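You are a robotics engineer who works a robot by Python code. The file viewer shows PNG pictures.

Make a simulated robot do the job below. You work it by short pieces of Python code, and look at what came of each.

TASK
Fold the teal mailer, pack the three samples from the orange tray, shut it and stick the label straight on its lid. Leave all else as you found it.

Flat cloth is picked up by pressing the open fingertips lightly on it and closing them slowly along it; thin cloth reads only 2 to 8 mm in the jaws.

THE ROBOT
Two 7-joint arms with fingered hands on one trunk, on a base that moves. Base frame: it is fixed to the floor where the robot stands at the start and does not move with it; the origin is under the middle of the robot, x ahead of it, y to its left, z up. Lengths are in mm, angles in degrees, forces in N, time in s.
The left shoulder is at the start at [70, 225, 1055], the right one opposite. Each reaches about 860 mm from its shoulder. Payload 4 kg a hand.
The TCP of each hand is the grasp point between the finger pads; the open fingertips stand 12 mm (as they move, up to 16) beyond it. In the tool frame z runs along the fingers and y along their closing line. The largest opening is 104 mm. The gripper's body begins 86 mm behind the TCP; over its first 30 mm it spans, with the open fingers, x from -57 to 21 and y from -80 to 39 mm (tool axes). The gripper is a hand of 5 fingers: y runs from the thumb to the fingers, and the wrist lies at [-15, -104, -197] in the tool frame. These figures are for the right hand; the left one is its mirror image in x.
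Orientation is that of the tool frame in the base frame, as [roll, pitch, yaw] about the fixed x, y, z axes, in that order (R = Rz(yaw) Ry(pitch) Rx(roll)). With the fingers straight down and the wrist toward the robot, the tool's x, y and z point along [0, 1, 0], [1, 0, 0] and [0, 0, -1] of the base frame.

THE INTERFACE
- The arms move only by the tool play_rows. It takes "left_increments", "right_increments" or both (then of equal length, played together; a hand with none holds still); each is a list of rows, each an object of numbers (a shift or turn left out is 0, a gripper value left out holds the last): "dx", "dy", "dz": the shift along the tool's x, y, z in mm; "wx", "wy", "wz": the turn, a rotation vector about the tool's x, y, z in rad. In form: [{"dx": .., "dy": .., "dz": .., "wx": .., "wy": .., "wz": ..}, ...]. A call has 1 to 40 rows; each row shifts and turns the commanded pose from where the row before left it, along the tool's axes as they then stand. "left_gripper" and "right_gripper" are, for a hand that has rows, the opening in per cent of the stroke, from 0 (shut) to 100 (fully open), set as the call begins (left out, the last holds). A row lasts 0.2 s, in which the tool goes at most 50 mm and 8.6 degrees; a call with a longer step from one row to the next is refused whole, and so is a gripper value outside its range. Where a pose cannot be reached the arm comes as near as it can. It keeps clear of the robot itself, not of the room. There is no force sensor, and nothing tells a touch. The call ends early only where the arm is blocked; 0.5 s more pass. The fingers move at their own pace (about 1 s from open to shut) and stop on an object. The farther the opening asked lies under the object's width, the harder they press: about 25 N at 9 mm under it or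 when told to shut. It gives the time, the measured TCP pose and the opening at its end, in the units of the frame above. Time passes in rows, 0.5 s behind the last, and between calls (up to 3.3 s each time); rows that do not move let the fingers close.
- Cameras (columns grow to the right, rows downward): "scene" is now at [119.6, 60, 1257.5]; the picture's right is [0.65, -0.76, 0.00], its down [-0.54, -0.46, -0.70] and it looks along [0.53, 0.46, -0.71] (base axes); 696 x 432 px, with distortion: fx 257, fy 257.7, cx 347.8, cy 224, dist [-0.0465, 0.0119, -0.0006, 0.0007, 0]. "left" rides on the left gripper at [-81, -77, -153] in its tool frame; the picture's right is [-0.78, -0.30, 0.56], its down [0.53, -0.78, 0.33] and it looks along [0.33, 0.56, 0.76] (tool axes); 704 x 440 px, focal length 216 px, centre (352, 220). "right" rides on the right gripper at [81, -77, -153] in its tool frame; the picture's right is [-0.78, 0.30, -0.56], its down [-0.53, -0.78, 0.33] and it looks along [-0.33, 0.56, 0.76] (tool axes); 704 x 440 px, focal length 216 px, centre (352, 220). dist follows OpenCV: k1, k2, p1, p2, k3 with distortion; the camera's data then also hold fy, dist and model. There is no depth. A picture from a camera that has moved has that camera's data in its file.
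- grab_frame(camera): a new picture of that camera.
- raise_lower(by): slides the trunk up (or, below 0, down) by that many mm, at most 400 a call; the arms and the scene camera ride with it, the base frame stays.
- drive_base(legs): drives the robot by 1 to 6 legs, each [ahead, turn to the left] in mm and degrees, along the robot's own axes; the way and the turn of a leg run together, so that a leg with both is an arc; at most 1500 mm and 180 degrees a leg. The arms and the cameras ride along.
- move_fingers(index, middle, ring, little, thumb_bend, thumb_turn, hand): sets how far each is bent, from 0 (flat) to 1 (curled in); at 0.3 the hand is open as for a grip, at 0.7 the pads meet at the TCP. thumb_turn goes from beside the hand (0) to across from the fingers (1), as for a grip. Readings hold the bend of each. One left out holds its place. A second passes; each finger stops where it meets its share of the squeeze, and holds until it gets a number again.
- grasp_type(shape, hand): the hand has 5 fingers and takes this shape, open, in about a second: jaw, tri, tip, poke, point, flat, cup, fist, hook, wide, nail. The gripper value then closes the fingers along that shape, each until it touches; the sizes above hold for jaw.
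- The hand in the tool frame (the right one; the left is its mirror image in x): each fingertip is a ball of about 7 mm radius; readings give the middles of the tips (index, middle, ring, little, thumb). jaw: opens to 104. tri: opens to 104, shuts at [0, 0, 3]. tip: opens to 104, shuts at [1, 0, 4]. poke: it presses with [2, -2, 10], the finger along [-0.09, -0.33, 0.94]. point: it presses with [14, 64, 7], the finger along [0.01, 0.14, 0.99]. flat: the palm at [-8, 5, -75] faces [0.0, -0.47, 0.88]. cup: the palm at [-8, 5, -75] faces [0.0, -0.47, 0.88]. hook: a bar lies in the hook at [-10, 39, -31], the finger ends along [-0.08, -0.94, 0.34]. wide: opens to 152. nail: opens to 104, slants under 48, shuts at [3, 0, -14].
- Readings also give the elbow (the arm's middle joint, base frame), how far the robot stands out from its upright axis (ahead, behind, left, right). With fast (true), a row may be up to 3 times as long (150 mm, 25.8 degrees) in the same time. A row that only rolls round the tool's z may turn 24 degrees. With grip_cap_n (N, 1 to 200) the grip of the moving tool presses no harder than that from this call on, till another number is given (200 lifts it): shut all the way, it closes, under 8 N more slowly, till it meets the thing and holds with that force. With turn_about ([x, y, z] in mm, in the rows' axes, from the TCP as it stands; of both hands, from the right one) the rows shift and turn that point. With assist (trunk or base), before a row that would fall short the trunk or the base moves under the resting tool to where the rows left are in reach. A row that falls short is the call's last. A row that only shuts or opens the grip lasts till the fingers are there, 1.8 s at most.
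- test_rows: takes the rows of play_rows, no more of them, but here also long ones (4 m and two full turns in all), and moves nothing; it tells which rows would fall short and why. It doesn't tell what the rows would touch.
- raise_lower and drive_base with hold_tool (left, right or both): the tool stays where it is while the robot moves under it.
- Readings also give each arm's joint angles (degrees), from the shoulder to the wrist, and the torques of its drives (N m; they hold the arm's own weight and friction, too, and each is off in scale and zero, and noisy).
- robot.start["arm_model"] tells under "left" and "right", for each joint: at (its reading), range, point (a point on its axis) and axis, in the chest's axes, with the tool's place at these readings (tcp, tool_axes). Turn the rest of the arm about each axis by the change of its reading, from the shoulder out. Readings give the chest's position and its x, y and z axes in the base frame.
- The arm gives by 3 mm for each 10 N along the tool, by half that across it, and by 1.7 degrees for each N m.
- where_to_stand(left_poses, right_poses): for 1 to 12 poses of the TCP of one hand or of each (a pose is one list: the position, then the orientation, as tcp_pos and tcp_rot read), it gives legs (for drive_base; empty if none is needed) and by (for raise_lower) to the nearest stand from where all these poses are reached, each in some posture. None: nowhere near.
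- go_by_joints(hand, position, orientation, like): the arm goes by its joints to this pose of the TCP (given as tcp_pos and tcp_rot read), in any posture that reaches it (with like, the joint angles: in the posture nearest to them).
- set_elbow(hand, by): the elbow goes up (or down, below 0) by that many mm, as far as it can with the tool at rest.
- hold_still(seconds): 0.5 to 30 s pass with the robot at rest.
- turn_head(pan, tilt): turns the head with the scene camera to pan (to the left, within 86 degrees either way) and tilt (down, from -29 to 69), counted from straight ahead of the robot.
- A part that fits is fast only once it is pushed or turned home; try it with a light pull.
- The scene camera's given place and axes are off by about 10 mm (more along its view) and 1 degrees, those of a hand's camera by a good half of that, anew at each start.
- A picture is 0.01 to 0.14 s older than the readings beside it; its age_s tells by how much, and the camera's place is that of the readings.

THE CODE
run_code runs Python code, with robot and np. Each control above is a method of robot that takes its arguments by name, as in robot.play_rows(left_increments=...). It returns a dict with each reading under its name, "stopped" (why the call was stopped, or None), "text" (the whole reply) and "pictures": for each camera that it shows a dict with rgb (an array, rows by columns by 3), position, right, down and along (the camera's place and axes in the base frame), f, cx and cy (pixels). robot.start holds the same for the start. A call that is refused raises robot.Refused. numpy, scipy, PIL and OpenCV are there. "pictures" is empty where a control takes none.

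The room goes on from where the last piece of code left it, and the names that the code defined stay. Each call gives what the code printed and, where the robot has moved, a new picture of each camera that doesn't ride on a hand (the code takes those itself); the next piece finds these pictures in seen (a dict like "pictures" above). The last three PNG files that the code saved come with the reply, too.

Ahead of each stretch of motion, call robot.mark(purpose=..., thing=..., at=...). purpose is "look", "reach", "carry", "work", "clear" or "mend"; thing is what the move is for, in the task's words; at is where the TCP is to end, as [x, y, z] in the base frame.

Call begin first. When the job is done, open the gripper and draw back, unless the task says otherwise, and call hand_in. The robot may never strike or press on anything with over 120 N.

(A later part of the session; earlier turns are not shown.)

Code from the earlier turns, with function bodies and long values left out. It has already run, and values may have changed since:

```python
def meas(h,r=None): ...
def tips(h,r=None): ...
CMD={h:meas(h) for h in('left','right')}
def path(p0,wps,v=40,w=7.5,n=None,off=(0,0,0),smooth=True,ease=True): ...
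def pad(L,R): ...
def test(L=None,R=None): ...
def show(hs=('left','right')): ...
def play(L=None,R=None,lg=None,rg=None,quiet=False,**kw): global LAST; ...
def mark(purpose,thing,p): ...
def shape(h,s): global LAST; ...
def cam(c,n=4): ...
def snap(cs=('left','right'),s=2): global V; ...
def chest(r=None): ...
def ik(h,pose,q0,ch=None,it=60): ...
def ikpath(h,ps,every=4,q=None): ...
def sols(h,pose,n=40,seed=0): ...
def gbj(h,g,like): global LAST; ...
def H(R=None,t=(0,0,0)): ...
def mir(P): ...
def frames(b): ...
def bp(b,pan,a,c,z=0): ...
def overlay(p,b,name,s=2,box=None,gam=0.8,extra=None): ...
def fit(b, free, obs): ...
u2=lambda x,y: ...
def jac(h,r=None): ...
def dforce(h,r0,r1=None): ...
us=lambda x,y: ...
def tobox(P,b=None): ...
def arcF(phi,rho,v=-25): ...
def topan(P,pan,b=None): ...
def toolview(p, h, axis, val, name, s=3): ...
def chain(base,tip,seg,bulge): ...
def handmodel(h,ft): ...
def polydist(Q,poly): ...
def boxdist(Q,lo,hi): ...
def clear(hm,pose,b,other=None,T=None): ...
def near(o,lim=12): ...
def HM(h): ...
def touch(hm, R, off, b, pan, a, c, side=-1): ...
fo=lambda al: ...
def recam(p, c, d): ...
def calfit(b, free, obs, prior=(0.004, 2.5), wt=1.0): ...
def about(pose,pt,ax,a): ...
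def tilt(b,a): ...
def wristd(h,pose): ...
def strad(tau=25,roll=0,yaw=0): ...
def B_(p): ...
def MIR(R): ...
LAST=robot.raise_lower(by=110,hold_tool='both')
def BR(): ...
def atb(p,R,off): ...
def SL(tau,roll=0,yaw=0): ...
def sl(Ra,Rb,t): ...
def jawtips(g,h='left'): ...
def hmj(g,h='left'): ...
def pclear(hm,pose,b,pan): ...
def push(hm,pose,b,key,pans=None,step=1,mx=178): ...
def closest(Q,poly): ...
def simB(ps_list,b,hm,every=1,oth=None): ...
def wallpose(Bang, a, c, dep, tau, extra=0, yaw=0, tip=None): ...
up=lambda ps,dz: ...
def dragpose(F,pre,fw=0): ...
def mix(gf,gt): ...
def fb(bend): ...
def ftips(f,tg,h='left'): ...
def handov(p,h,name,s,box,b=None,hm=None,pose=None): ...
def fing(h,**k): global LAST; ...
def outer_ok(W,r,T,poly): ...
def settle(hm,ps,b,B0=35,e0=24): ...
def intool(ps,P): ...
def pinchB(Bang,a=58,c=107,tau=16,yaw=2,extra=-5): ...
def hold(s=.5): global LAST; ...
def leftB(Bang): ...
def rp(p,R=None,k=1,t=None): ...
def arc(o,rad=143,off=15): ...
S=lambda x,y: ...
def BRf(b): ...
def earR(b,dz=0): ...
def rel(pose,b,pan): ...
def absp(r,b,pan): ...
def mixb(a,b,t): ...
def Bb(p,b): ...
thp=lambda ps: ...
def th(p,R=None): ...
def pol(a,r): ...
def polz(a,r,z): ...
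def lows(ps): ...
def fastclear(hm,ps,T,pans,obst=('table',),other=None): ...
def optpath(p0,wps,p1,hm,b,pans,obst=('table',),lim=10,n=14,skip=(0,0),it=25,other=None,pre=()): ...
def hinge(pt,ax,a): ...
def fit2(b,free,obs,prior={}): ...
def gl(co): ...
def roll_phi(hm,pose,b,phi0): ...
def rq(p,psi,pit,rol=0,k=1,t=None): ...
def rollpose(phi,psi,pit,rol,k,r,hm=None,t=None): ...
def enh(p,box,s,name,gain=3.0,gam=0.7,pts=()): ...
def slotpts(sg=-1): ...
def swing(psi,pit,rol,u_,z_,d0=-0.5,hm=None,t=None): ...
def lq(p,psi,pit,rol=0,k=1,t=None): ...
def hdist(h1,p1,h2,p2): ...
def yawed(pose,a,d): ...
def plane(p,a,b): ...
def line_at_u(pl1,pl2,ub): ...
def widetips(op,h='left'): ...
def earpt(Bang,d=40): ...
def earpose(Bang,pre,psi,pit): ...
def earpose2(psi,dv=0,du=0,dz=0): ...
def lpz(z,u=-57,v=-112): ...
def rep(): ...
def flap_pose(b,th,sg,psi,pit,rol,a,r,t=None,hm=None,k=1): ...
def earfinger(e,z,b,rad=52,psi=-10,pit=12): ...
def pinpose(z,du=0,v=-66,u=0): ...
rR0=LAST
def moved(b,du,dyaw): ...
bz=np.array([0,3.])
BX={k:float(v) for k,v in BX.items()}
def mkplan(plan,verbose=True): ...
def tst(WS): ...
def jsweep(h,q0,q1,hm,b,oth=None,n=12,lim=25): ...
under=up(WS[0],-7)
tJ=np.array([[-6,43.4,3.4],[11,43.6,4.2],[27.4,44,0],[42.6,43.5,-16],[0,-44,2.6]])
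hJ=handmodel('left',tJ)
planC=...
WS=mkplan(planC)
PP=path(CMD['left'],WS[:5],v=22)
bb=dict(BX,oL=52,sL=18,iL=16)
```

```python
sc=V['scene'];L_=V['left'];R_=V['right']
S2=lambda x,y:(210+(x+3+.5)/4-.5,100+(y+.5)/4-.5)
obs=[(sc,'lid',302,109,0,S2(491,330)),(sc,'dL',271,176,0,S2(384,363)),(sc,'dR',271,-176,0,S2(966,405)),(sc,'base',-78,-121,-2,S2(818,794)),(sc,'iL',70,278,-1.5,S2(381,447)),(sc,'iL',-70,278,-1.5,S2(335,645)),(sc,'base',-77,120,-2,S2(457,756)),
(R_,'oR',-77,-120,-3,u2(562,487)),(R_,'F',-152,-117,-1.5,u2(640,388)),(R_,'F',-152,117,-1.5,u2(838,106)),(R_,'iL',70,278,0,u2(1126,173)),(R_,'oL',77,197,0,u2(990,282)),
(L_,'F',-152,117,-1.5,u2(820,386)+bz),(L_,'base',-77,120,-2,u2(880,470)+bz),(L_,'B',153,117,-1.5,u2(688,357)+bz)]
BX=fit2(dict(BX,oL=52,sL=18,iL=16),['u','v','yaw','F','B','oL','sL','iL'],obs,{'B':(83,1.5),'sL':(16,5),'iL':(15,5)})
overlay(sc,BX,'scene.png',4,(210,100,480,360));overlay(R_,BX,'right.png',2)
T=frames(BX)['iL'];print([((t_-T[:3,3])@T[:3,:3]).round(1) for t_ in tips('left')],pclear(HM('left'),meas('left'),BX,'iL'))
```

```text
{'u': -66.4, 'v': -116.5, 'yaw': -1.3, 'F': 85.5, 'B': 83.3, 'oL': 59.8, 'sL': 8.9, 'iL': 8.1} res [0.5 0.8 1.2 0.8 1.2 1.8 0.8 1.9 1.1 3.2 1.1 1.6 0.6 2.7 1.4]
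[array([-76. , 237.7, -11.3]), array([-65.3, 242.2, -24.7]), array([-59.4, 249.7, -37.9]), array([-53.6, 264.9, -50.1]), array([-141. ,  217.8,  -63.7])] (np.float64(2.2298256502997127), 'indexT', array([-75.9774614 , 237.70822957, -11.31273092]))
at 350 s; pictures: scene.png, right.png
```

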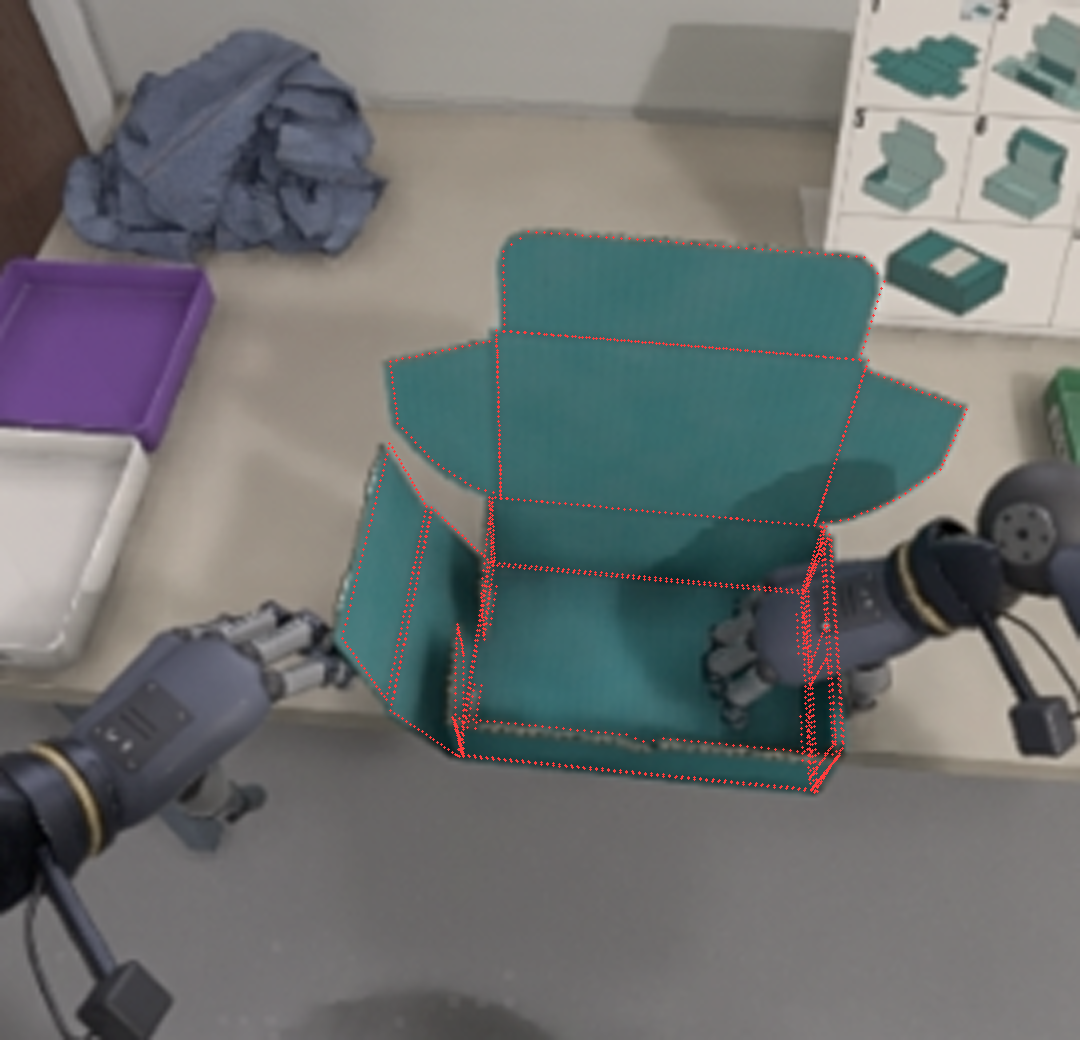

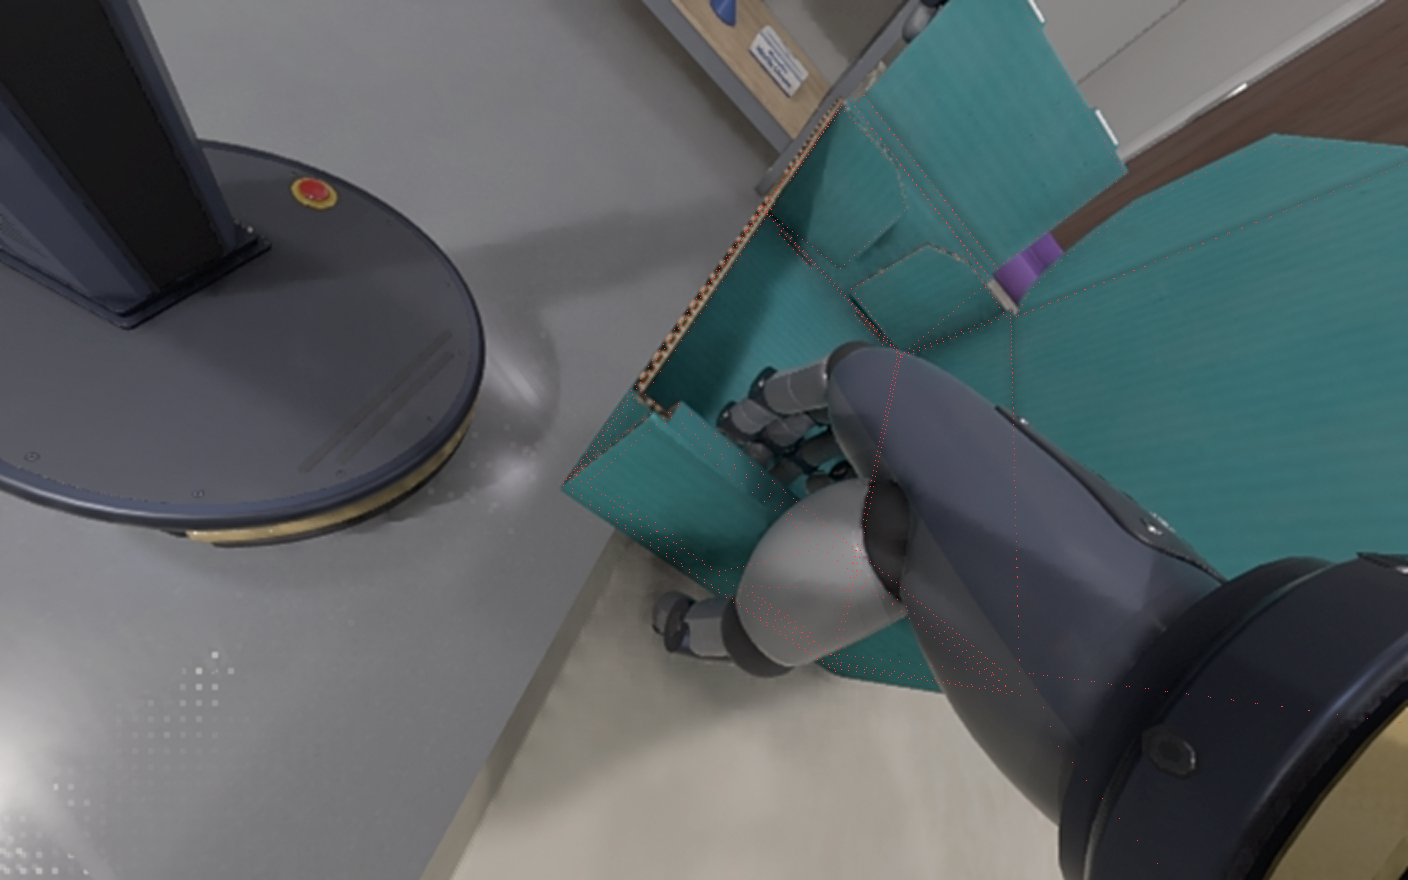

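```python
hRn=(HM('right'),meas('right'))
planD=[(65,18,-45,15,0,-56,39),(74,21,-58,9,0,-44,42),(86,28,-72,5,0,-32,46),(90,50,-83,2,0,-21,50),(89,80,-90,0,0,-11,52),(88,105,-90,0,0,-5,53),(88,128,-90,0,0,-2,54)]
WS=mkplan(planD)
PP=path(CMD['left'],WS[:4],v=16,w=6)
ikpath('left',PP+path(WS[3],WS[4:],v=16),every=2);test(L=PP+path(WS[3],WS[4:],v=16))
```

```text
(65, 18) [-56. 182. 111.] th [-124.  234.   90.] index2 [-68. 258. -11.] 300 {}
(74, 21) [-44. 156. 123.] th [-99. 224. 111.] index2 [-58. 264. -11.] 321 {}
(86, 28) [-32. 117. 129.] th [-69. 196. 123.] indexT [-48. 253. -10.] 357 {}
(90, 50) [-21.  84. 121.] th [-43. 170. 119.] indexT [-38. 256. -10.] 396 {}
(89, 80) [-11.  67.  99.] th [-22. 155. 101.] middleT [-11. 256. -10.] 431 {}
(88, 105) [-5. 64. 75.] th [-16. 151.  77.] middleT [ -5. 257.  -9.] 446 {}
(88, 128) [-2. 68. 53.] th [-13. 156.  55.] middleT [ -2. 258.  -9.] 459 {}
0 [ 20.  72. -73. 134. -23. -31.  76.] 0.0 elbow [-421.  456.  358.]
2 [ 39.  74. -83. 132.  10. -23.  48.] 0.0 elbow [-396.  459.  383.]
4 [ 59.  70. -95. 129.  46. -24.  17.] 0.0 elbow [-356.  453.  400.]
6 [ 67.  63. -96. 123.  71. -31.  -7.] 0.0 elbow [-313.  435.  402.]
8 [ 68.  55. -92. 117.  84. -39. -22.] 0.0 elbow [-275.  408.  390.]
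10 [ 66.  49. -88. 111.  88. -45. -31.] 0.0 elbow [-253.  385.  374.]
12 [ 63.  43. -86. 104.  90. -50. -38.] 0.0 elbow [-236.  361.  356.]
14 [ 59.  40. -83.  99.  89. -51. -43.] 0.0 elbow [-235.  346.  334.]
16 [ 55.  39. -81.  96.  88. -51. -46.] 0.0 elbow [-242.  342.  318.]
17 rows: every row is in reach
left fingertips at the last pose, as now bent (base frame): [[511.0, 305.0, 839.0], [528.0, 308.0, 840.0], [544.0, 312.0, 844.0], [559.0, 315.0, 857.0], [494.0, 390.0, 841.0]]
at 350 s; pictures: scene
```

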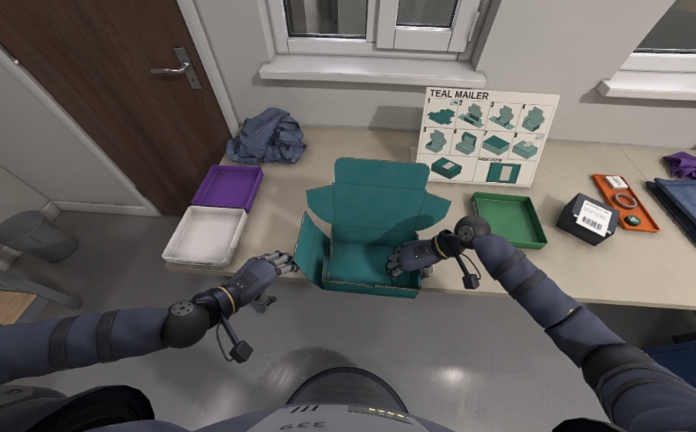

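```python
gR=(CMD['right'][0]+[-1,-2,-7],CMD['right'][1])
PP=[CMD['left']]+path(CMD['left'],WS[:3],v=15,w=6)
mark('work','teal mailer: left side wall up',WS[2][0])
play(L=PP,R=path(CMD['right'],[gR],n=2));dforce('right',rR0)
snap(['left','right'])
bb=dict(BX,oL=86,sL=15,iL=13,eFL=89)
overlay(V['scene'],bb,'scene.png',4,(210,100,480,360))
overlay(V['left'],bb,'left.png',2);overlay(V['right'],bb,'right.png',2)
```

```text
t 353.0 rows 10 chest z 1253.3
left tcp [-118.2   39.7  130.7] err [ 0.6 -0.1  2. ] rot err [-0.4  0.1 -0.4] open 72.8 jaw elbow [-269.  417.  439.]
   tips [[-112.2, -3.8, 131.0], [-95.5, 2.1, 130.9], [-80.7, 5.5, 134.8], [-65.0, 9.3, 147.1], [-130.6, 81.2, 124.0]]
   q [84.5, 56.1, -113.4, 119.7, 83.8, -26.0, -15.1] tau [12.84, 0.47, 5.43, 1.49, 0.01, 1.61, 0.07]
right tcp [ -90.9 -217.5    8.9] err [ 4.2  4.8 12.6] rot err [ 1.8 -0.5 -0.2] open 58.4 jaw elbow [-330. -487.  223.]
   tips [[-99.3, -181.5, 4.9], [-82.7, -181.2, 5.3], [-66.9, -178.3, 8.7], [-51.5, -175.5, 21.1], [-88.7, -255.7, 5.6]]
   q [22.1, 37.1, -39.8, 95.0, 74.6, -71.1, -64.4] tau [1.67, 6.39, -1.05, -1.08, -2.01, -1.09, -0.14]
right dF on hand [ 1.5  0.9 23.7] dtau [-8.9   1.16 -6.12 -5.95 -2.51 -1.52 -0.26]
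at 353 s; pictures: scene, scene.png, left.png, right.png
```

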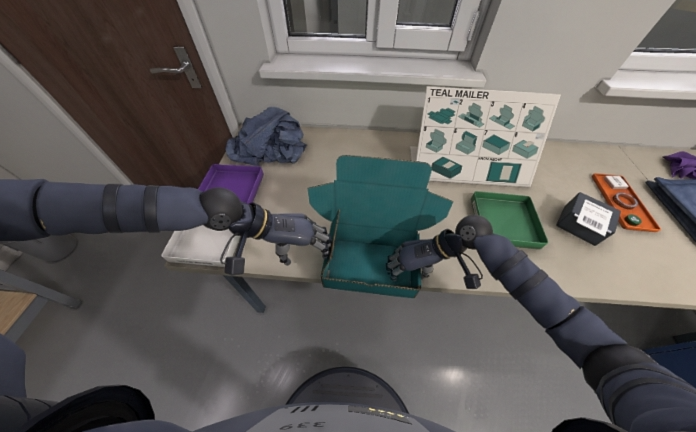

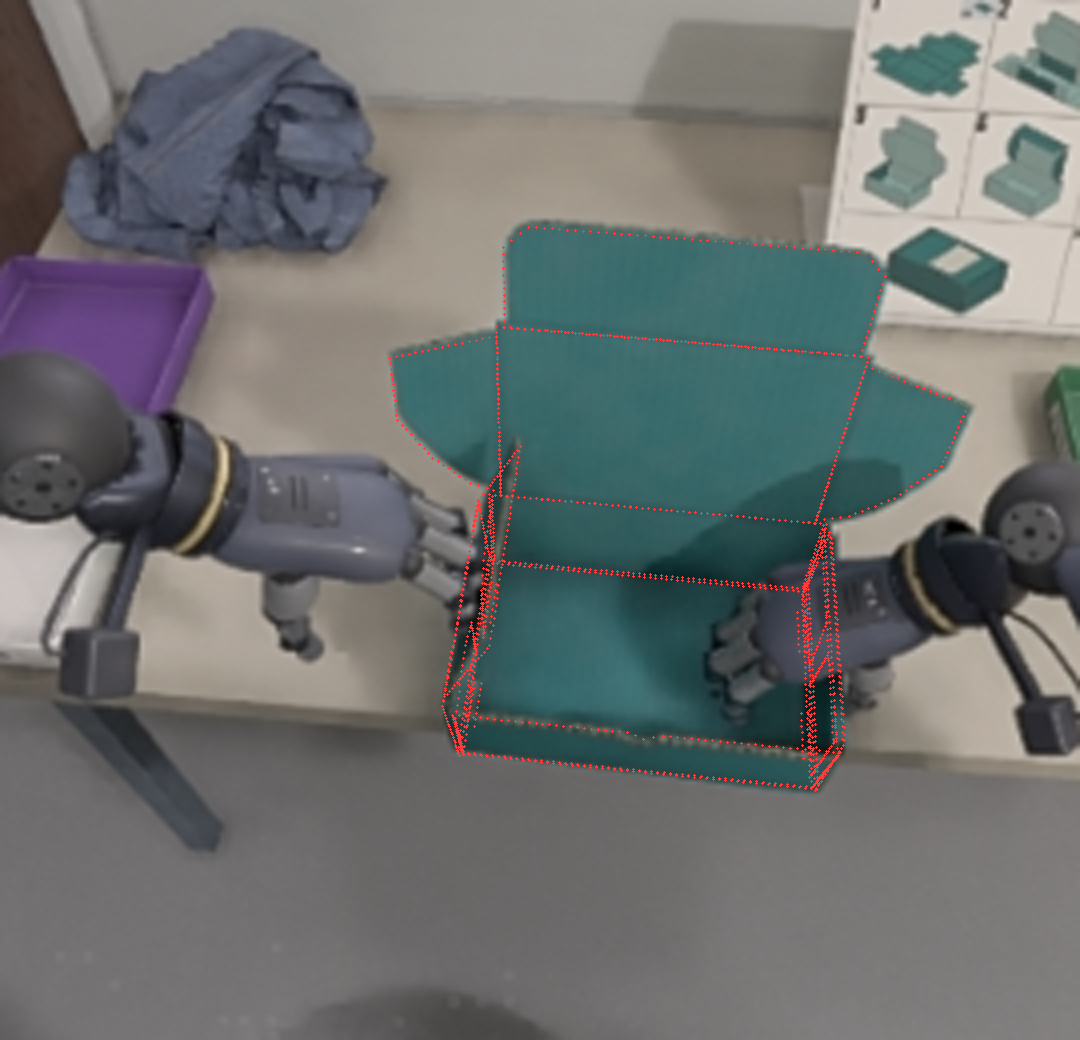

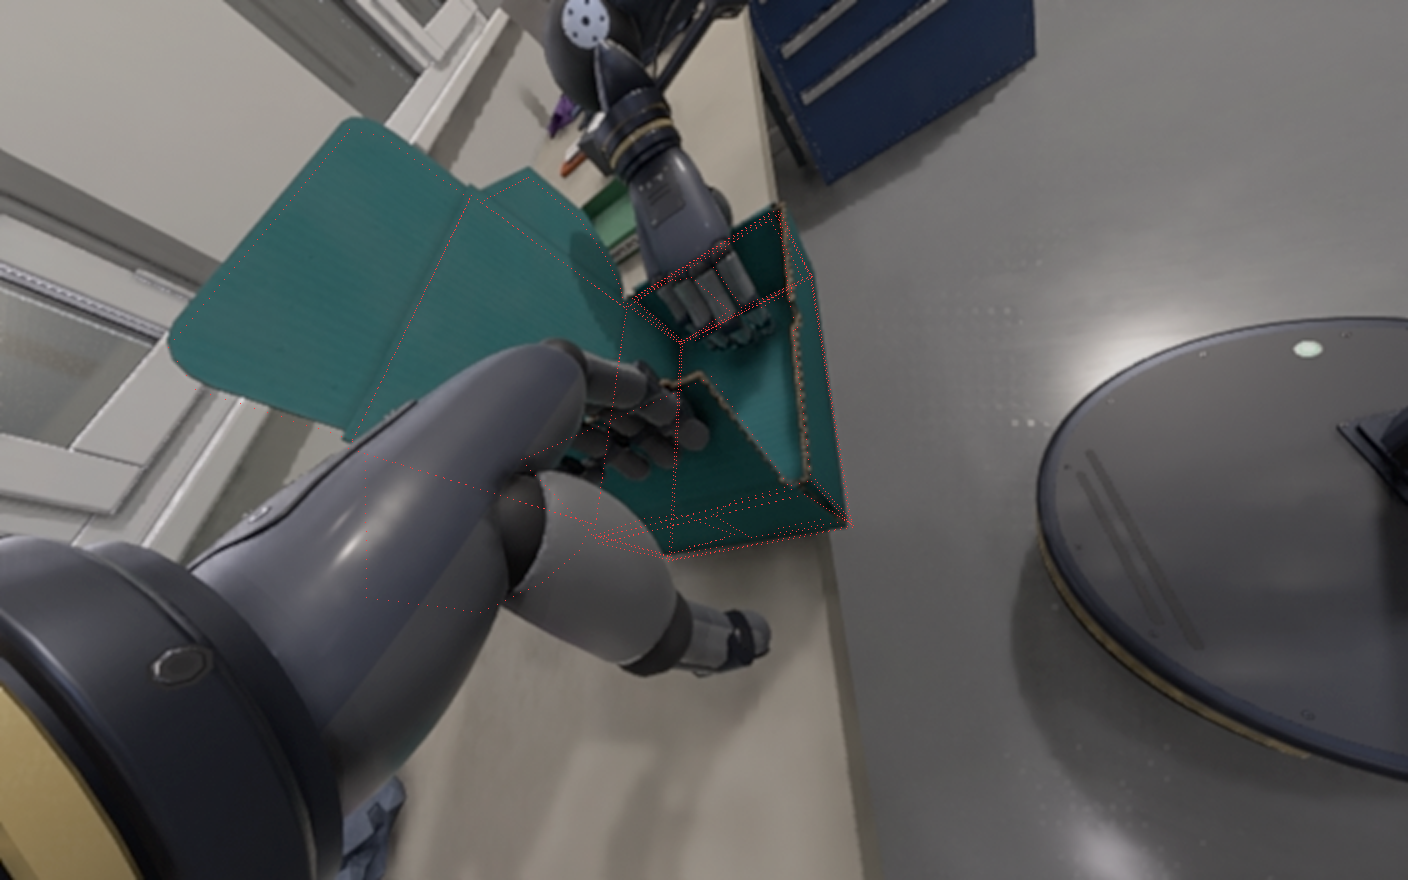

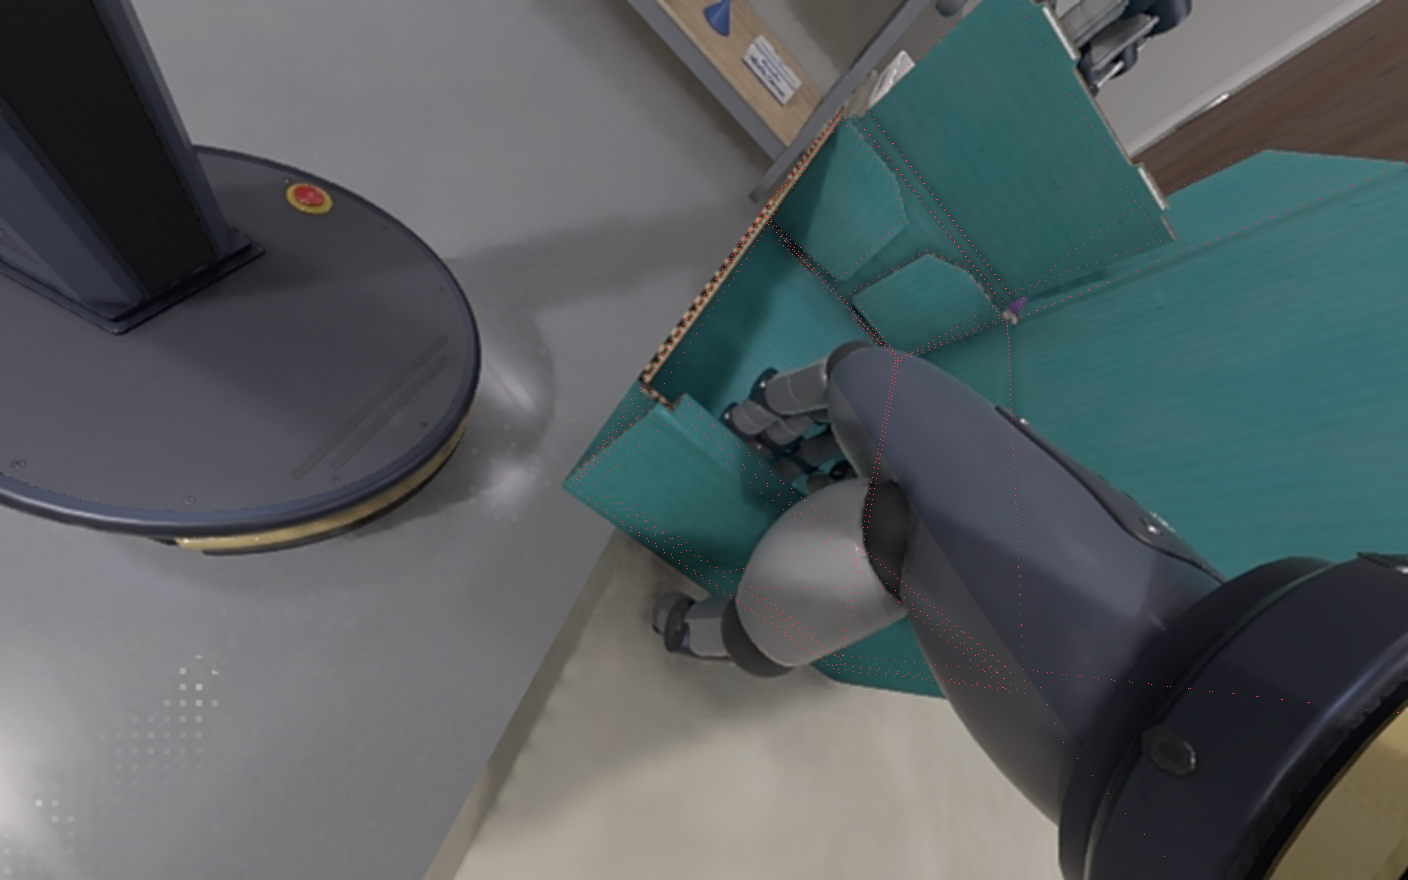

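```python
BX.update(oL=86,sL=15,iL=13,eFL=89)
rL0=LAST
PP=path(CMD['left'],WS[3:6],v=14,w=6)
mark('work','teal mailer: roll the left inner wall in',WS[5][0])
play(L=PP);dforce('left',rL0)
snap(['left','right'])
bb=dict(BX,oL=88,sL=55,iL=50)
overlay(V['scene'],bb,'scene.png',4,(210,100,480,360))
overlay(V['left'],bb,'left.png',2);overlay(V['right'],bb,'right.png',2)
```

```text
t 355.1 rows 8 chest z 1258.0
left tcp [-80.5  -8.6  81.1] err [-0.5  0.4  2.4] rot err [-0.4 -0.2 -0.3] open 73.2 jaw elbow [-200.  343.  406.]
   tips [[-88.1, -51.6, 77.6], [-70.3, -51.2, 77.6], [-55.3, -52.8, 81.6], [-39.3, -55.2, 93.9], [-79.5, 35.2, 78.2]]
   q [77.5, 38.3, -108.4, 99.1, 103.4, -35.4, -46.0] tau [16.69, 1.35, 4.7, 0.64, 0.02, 0.88, 0.07]
right tcp [ -91.  -217.4    9.1] err [ 4.1  4.9 12.8] rot err [ 2.  -0.7 -0.1] open 58.3 jaw elbow [-331. -490.  228.]
   tips [[-99.4, -181.4, 5.2], [-82.8, -181.1, 5.6], [-67.0, -178.2, 9.1], [-51.7, -175.4, 21.5], [-88.7, -255.6, 5.8]]
   q [21.9, 36.9, -40.0, 94.4, 74.4, -70.6, -65.1] tau [0.86, 7.29, -1.27, -1.05, -2.13, -1.22, -0.11]
left dF on hand [ 0.9 -5.9 -6.7] dtau [ 3.85  0.88 -0.73 -0.85  0.01 -0.73  0.  ]
at 355 s; pictures: scene, scene.png, left.png, right.png
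```

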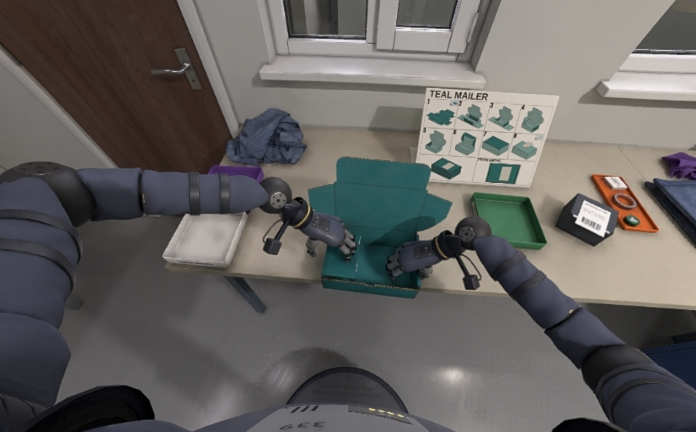

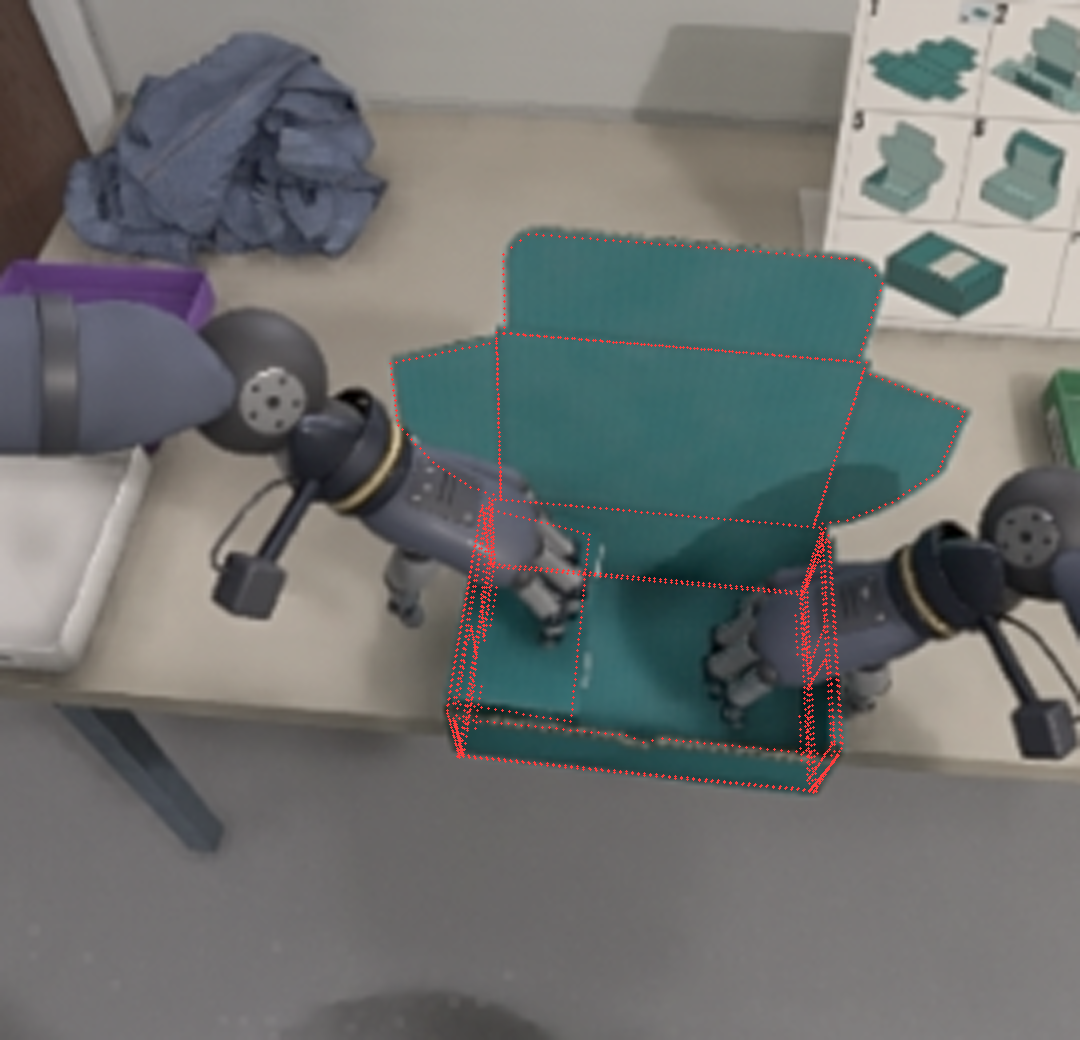

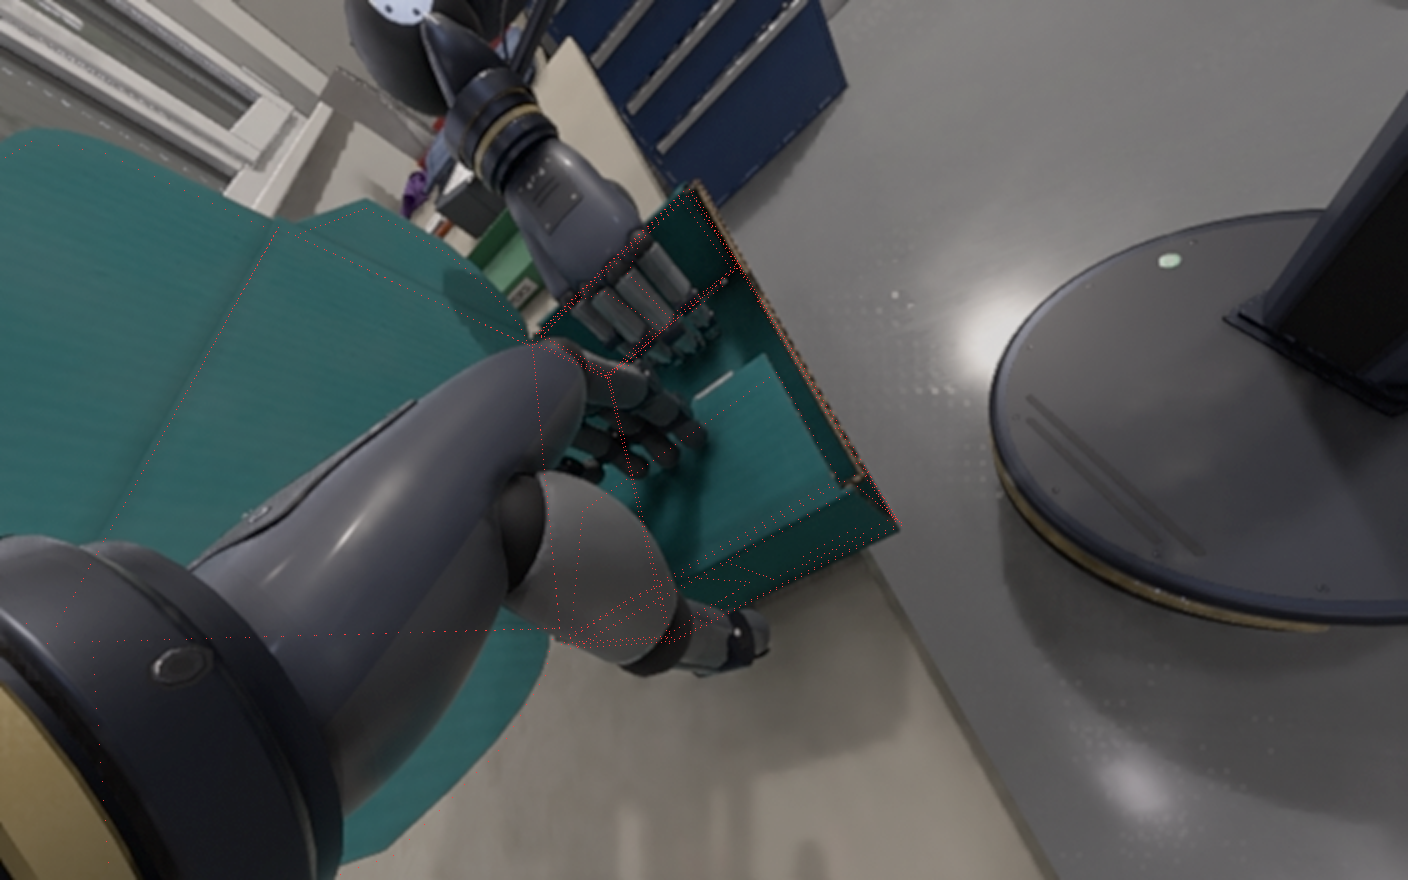

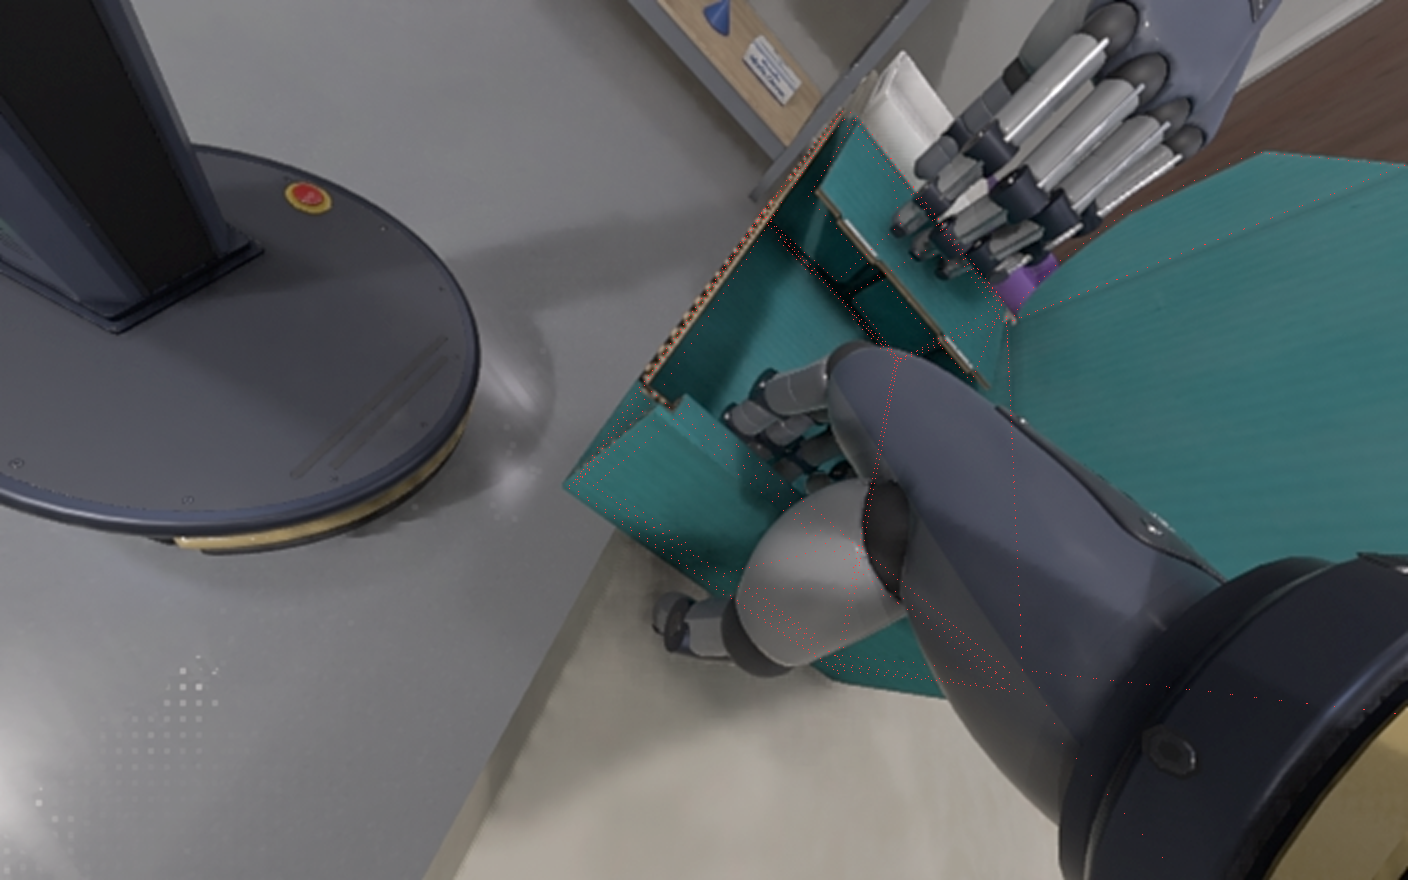

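```python
BX.update(oL=90,sL=53,iL=50)
def lj(v,z,u=-2,pit=0,psi=-90): return lq((u,v,z),psi,pit,0,k=1,t=tJ)
PP=path(CMD['left'],[lj(65,60,-3),lj(69,47),lj(76,35)],v=9)
mark('work','teal mailer: roll the left inner wall in',PP[-1][0])
play(L=PP);dforce('left',rL0)
print([tobox(t_,BX).round(1) for t_ in tips('left')])
snap(['left','right'])
bb=dict(BX,oL=89,sL=60,iL=86)
overlay(V['left'],bb,'left.png',4,(300,150,520,330));overlay(V['right'],bb,'right.png',4,(360,20,580,220))
overlay(V['scene'],bb,'scene.png',4,(210,100,480,360))
```

```text
t 356.7 rows 6 chest z 1254.6
left tcp [-76.6   2.   40.3] err [ 0.  -1.3  2.1] rot err [-0.4 -0.2 -0.2] open 75.9 jaw elbow [-207.  338.  386.]
   tips [[-83.5, -42.3, 37.0], [-67.2, -41.8, 36.5], [-51.4, -42.1, 40.8], [-35.4, -44.5, 53.1], [-75.7, 45.8, 37.4]]
   q [73.1, 37.7, -108.8, 94.2, 105.5, -33.5, -52.8] tau [15.52, 2.1, 4.46, 0.7, 0.02, -0.01, -0.09]
right tcp [ -91.3 -217.8    9. ] err [ 3.8  4.5 12.7] rot err [ 2.  -0.6 -0.3] open 58.7 jaw elbow [-334. -489.  227.]
   tips [[-99.6, -181.7, 5.1], [-83.0, -181.5, 5.5], [-67.2, -178.7, 9.0], [-51.9, -176.0, 21.4], [-89.2, -256.0, 5.6]]
   q [21.9, 37.0, -39.9, 94.6, 74.6, -70.9, -64.8] tau [1.96, 6.27, -1.18, -1.17, -2.21, -1.05, -0.16]
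left dF on hand [ 3.5 -8.4 -7.7] dtau [ 2.68  1.63 -0.97 -0.79  0.01 -1.62 -0.16]
[array([-18.8,  73.8,  38. ]), array([-2.5, 74.6, 37.5]), array([13.3, 74.7, 41.8]), array([29.4, 72.7, 54.1]), array([-13. , 162.1,  38.4])]
at 357 s; pictures: scene, left.png, right.png, scene.png
```

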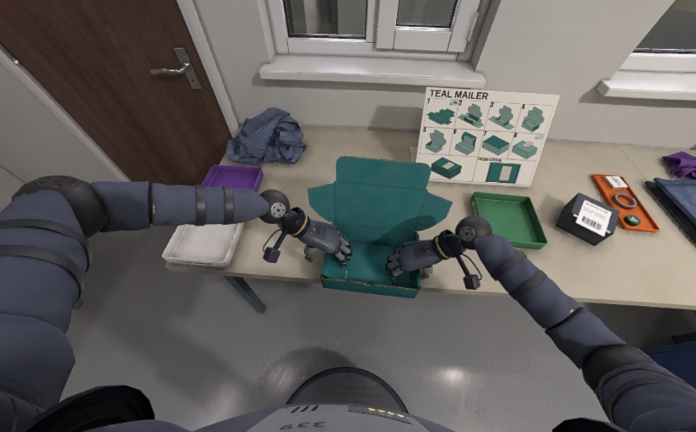

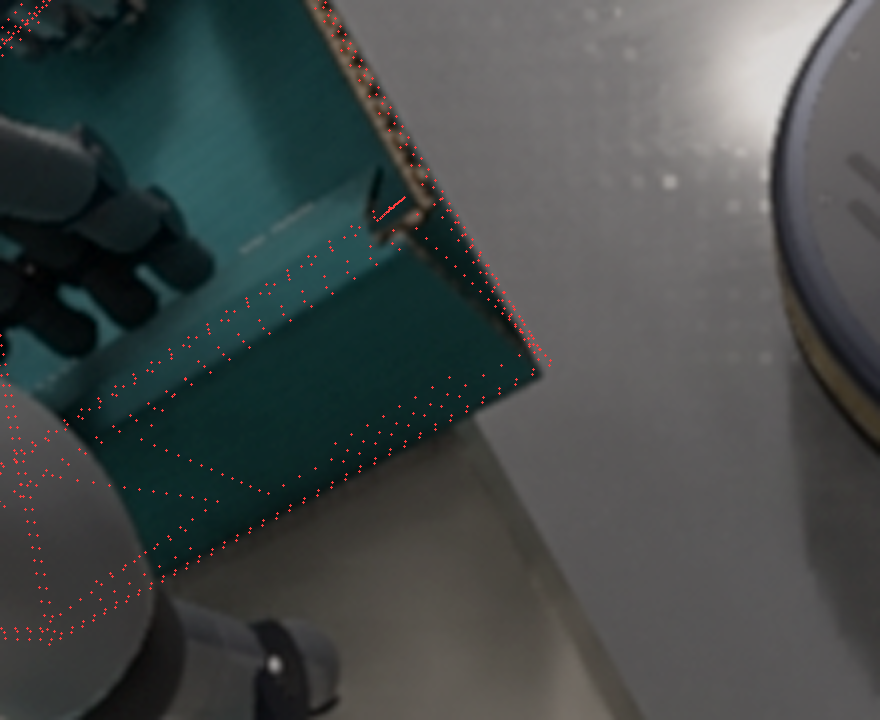

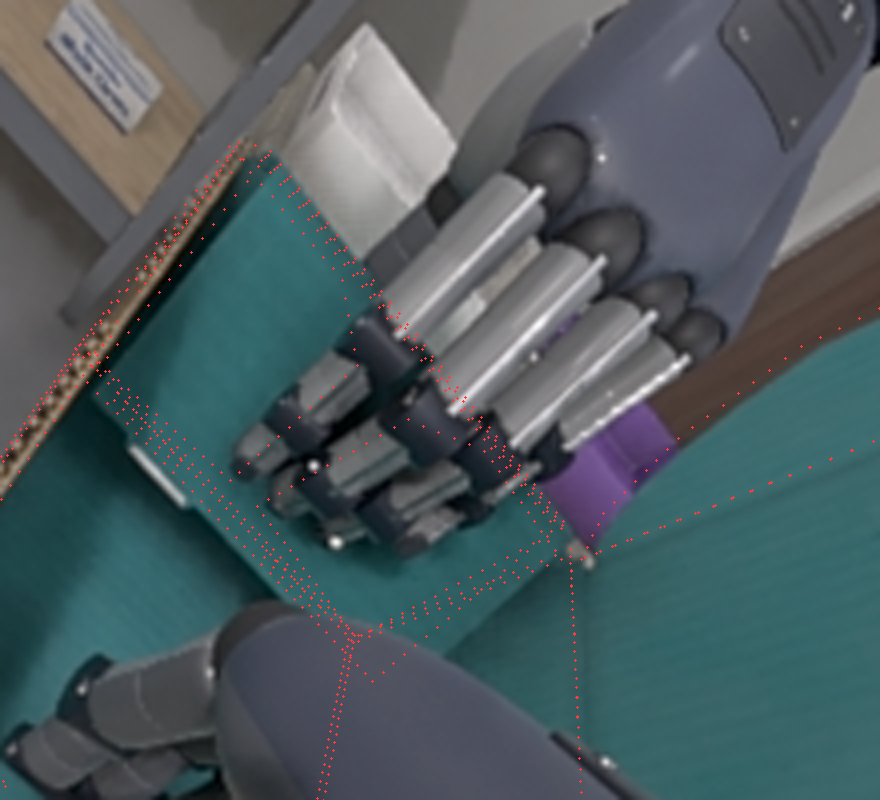

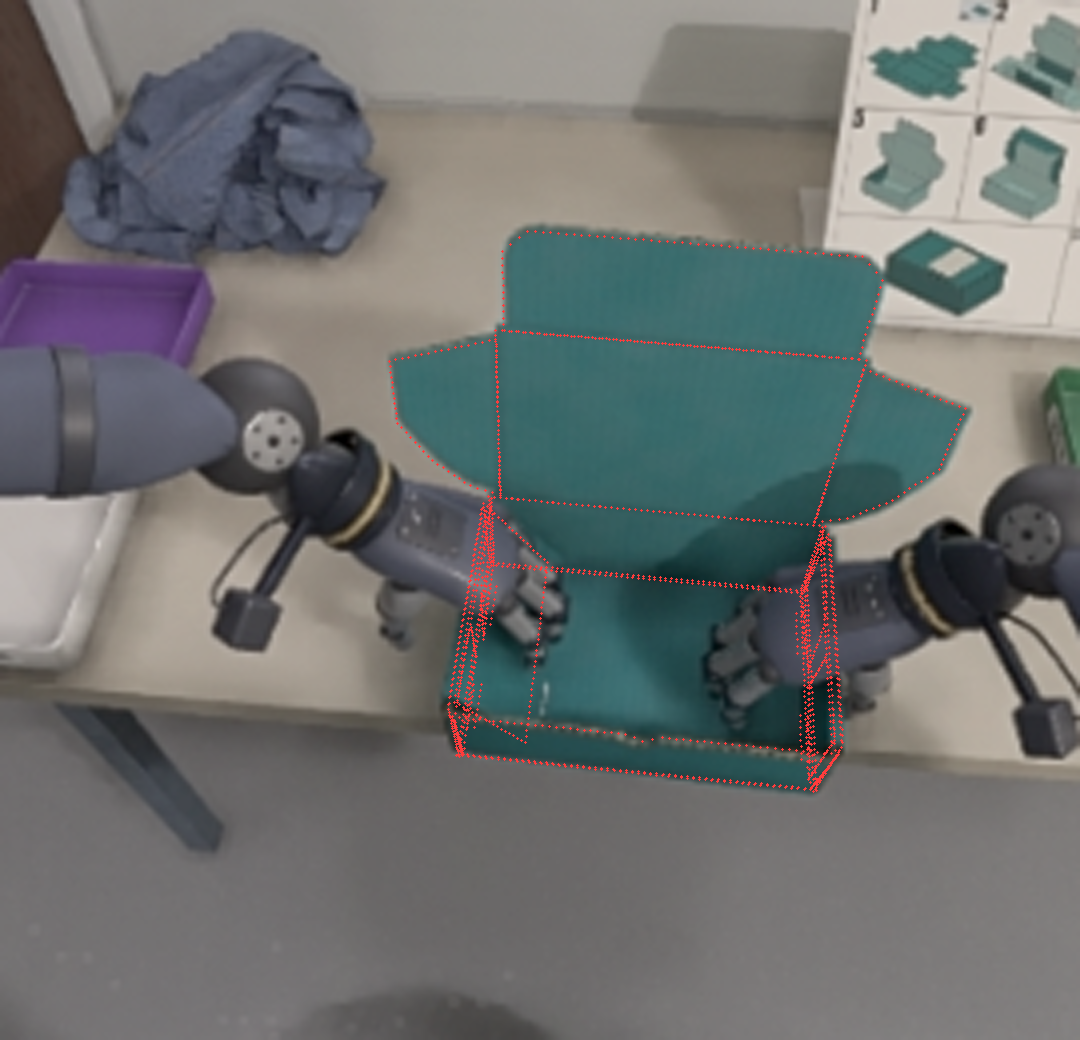

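```python
gs=lj(83.5,19.5)
print(tobox(gs[0],BX),near(clear(hJ,gs,dict(BX,oL=88,sL=55,iL=103)),12))
mark('work','teal mailer: left inner wall out against the ears',gs[0])
play(L=path(CMD['left'],[lj(80,27),gs],v=8),quiet=True)
play(L=[gs]*7,lg=0,grip_cap_n=18)
print([tobox(t_,BX).round(1) for t_ in tips('left')],LAST['left_bend'])
snap(['left','right'])
bb=dict(BX,oL=90,sL=70,iL=110)
overlay(V['left'],bb,'left.png',4,(300,150,520,330));enh(V['right'],(360,40,520,200),6,'right.png',3.0)
overlay(V['scene'],bb,'scene.png',4,(210,100,480,360))
```

```text
[-13.  127.1  23.7] {'iL': (-2.3, 'middleT')}
t 362.5 rows 7 chest z 1256.3
left tcp [-76.6  12.7  23.4] err [-0.   1.8  0.7] rot err [-0.1 -0.3 -0.3] open 25.8 jaw elbow [-209.  339.  374.]
   tips [[-83.4, -10.2, 19.6], [-66.3, -12.9, 19.8], [-50.5, -13.2, 24.6], [-35.2, -29.8, 35.5], [-78.5, 12.8, 26.0]]
   q [70.7, 37.9, -108.1, 92.0, 106.1, -33.5, -55.8] tau [16.2, -0.36, 5.58, 1.82, 0.65, 0.93, 0.01]
right tcp [ -92.2 -216.5    7.6] err [ 2.9  5.8 11.3] rot err [ 2.  -0.6 -0.1] open 57.7 jaw elbow [-334. -489.  227.]
   tips [[-101.0, -180.9, 3.8], [-84.0, -180.2, 4.1], [-68.2, -177.3, 7.6], [-52.9, -174.5, 20.0], [-89.9, -254.7, 4.2]]
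   q [21.9, 37.0, -40.0, 94.7, 74.5, -70.9, -64.9] tau [2.06, 7.24, -0.34, -0.93, -2.25, -0.88, -0.08]
[array([-19.4, 105.8,  20.6]), array([ -2.3, 103.6,  20.8]), array([ 13.6, 103.7,  25.6]), array([29.2, 87.4, 36.5]), array([-15., 129.,  27.])] [0.58, 0.57, 0.57, 0.45, 0.79, 1.0]
at 363 s; pictures: scene, left.png, right.png, scene.png
```

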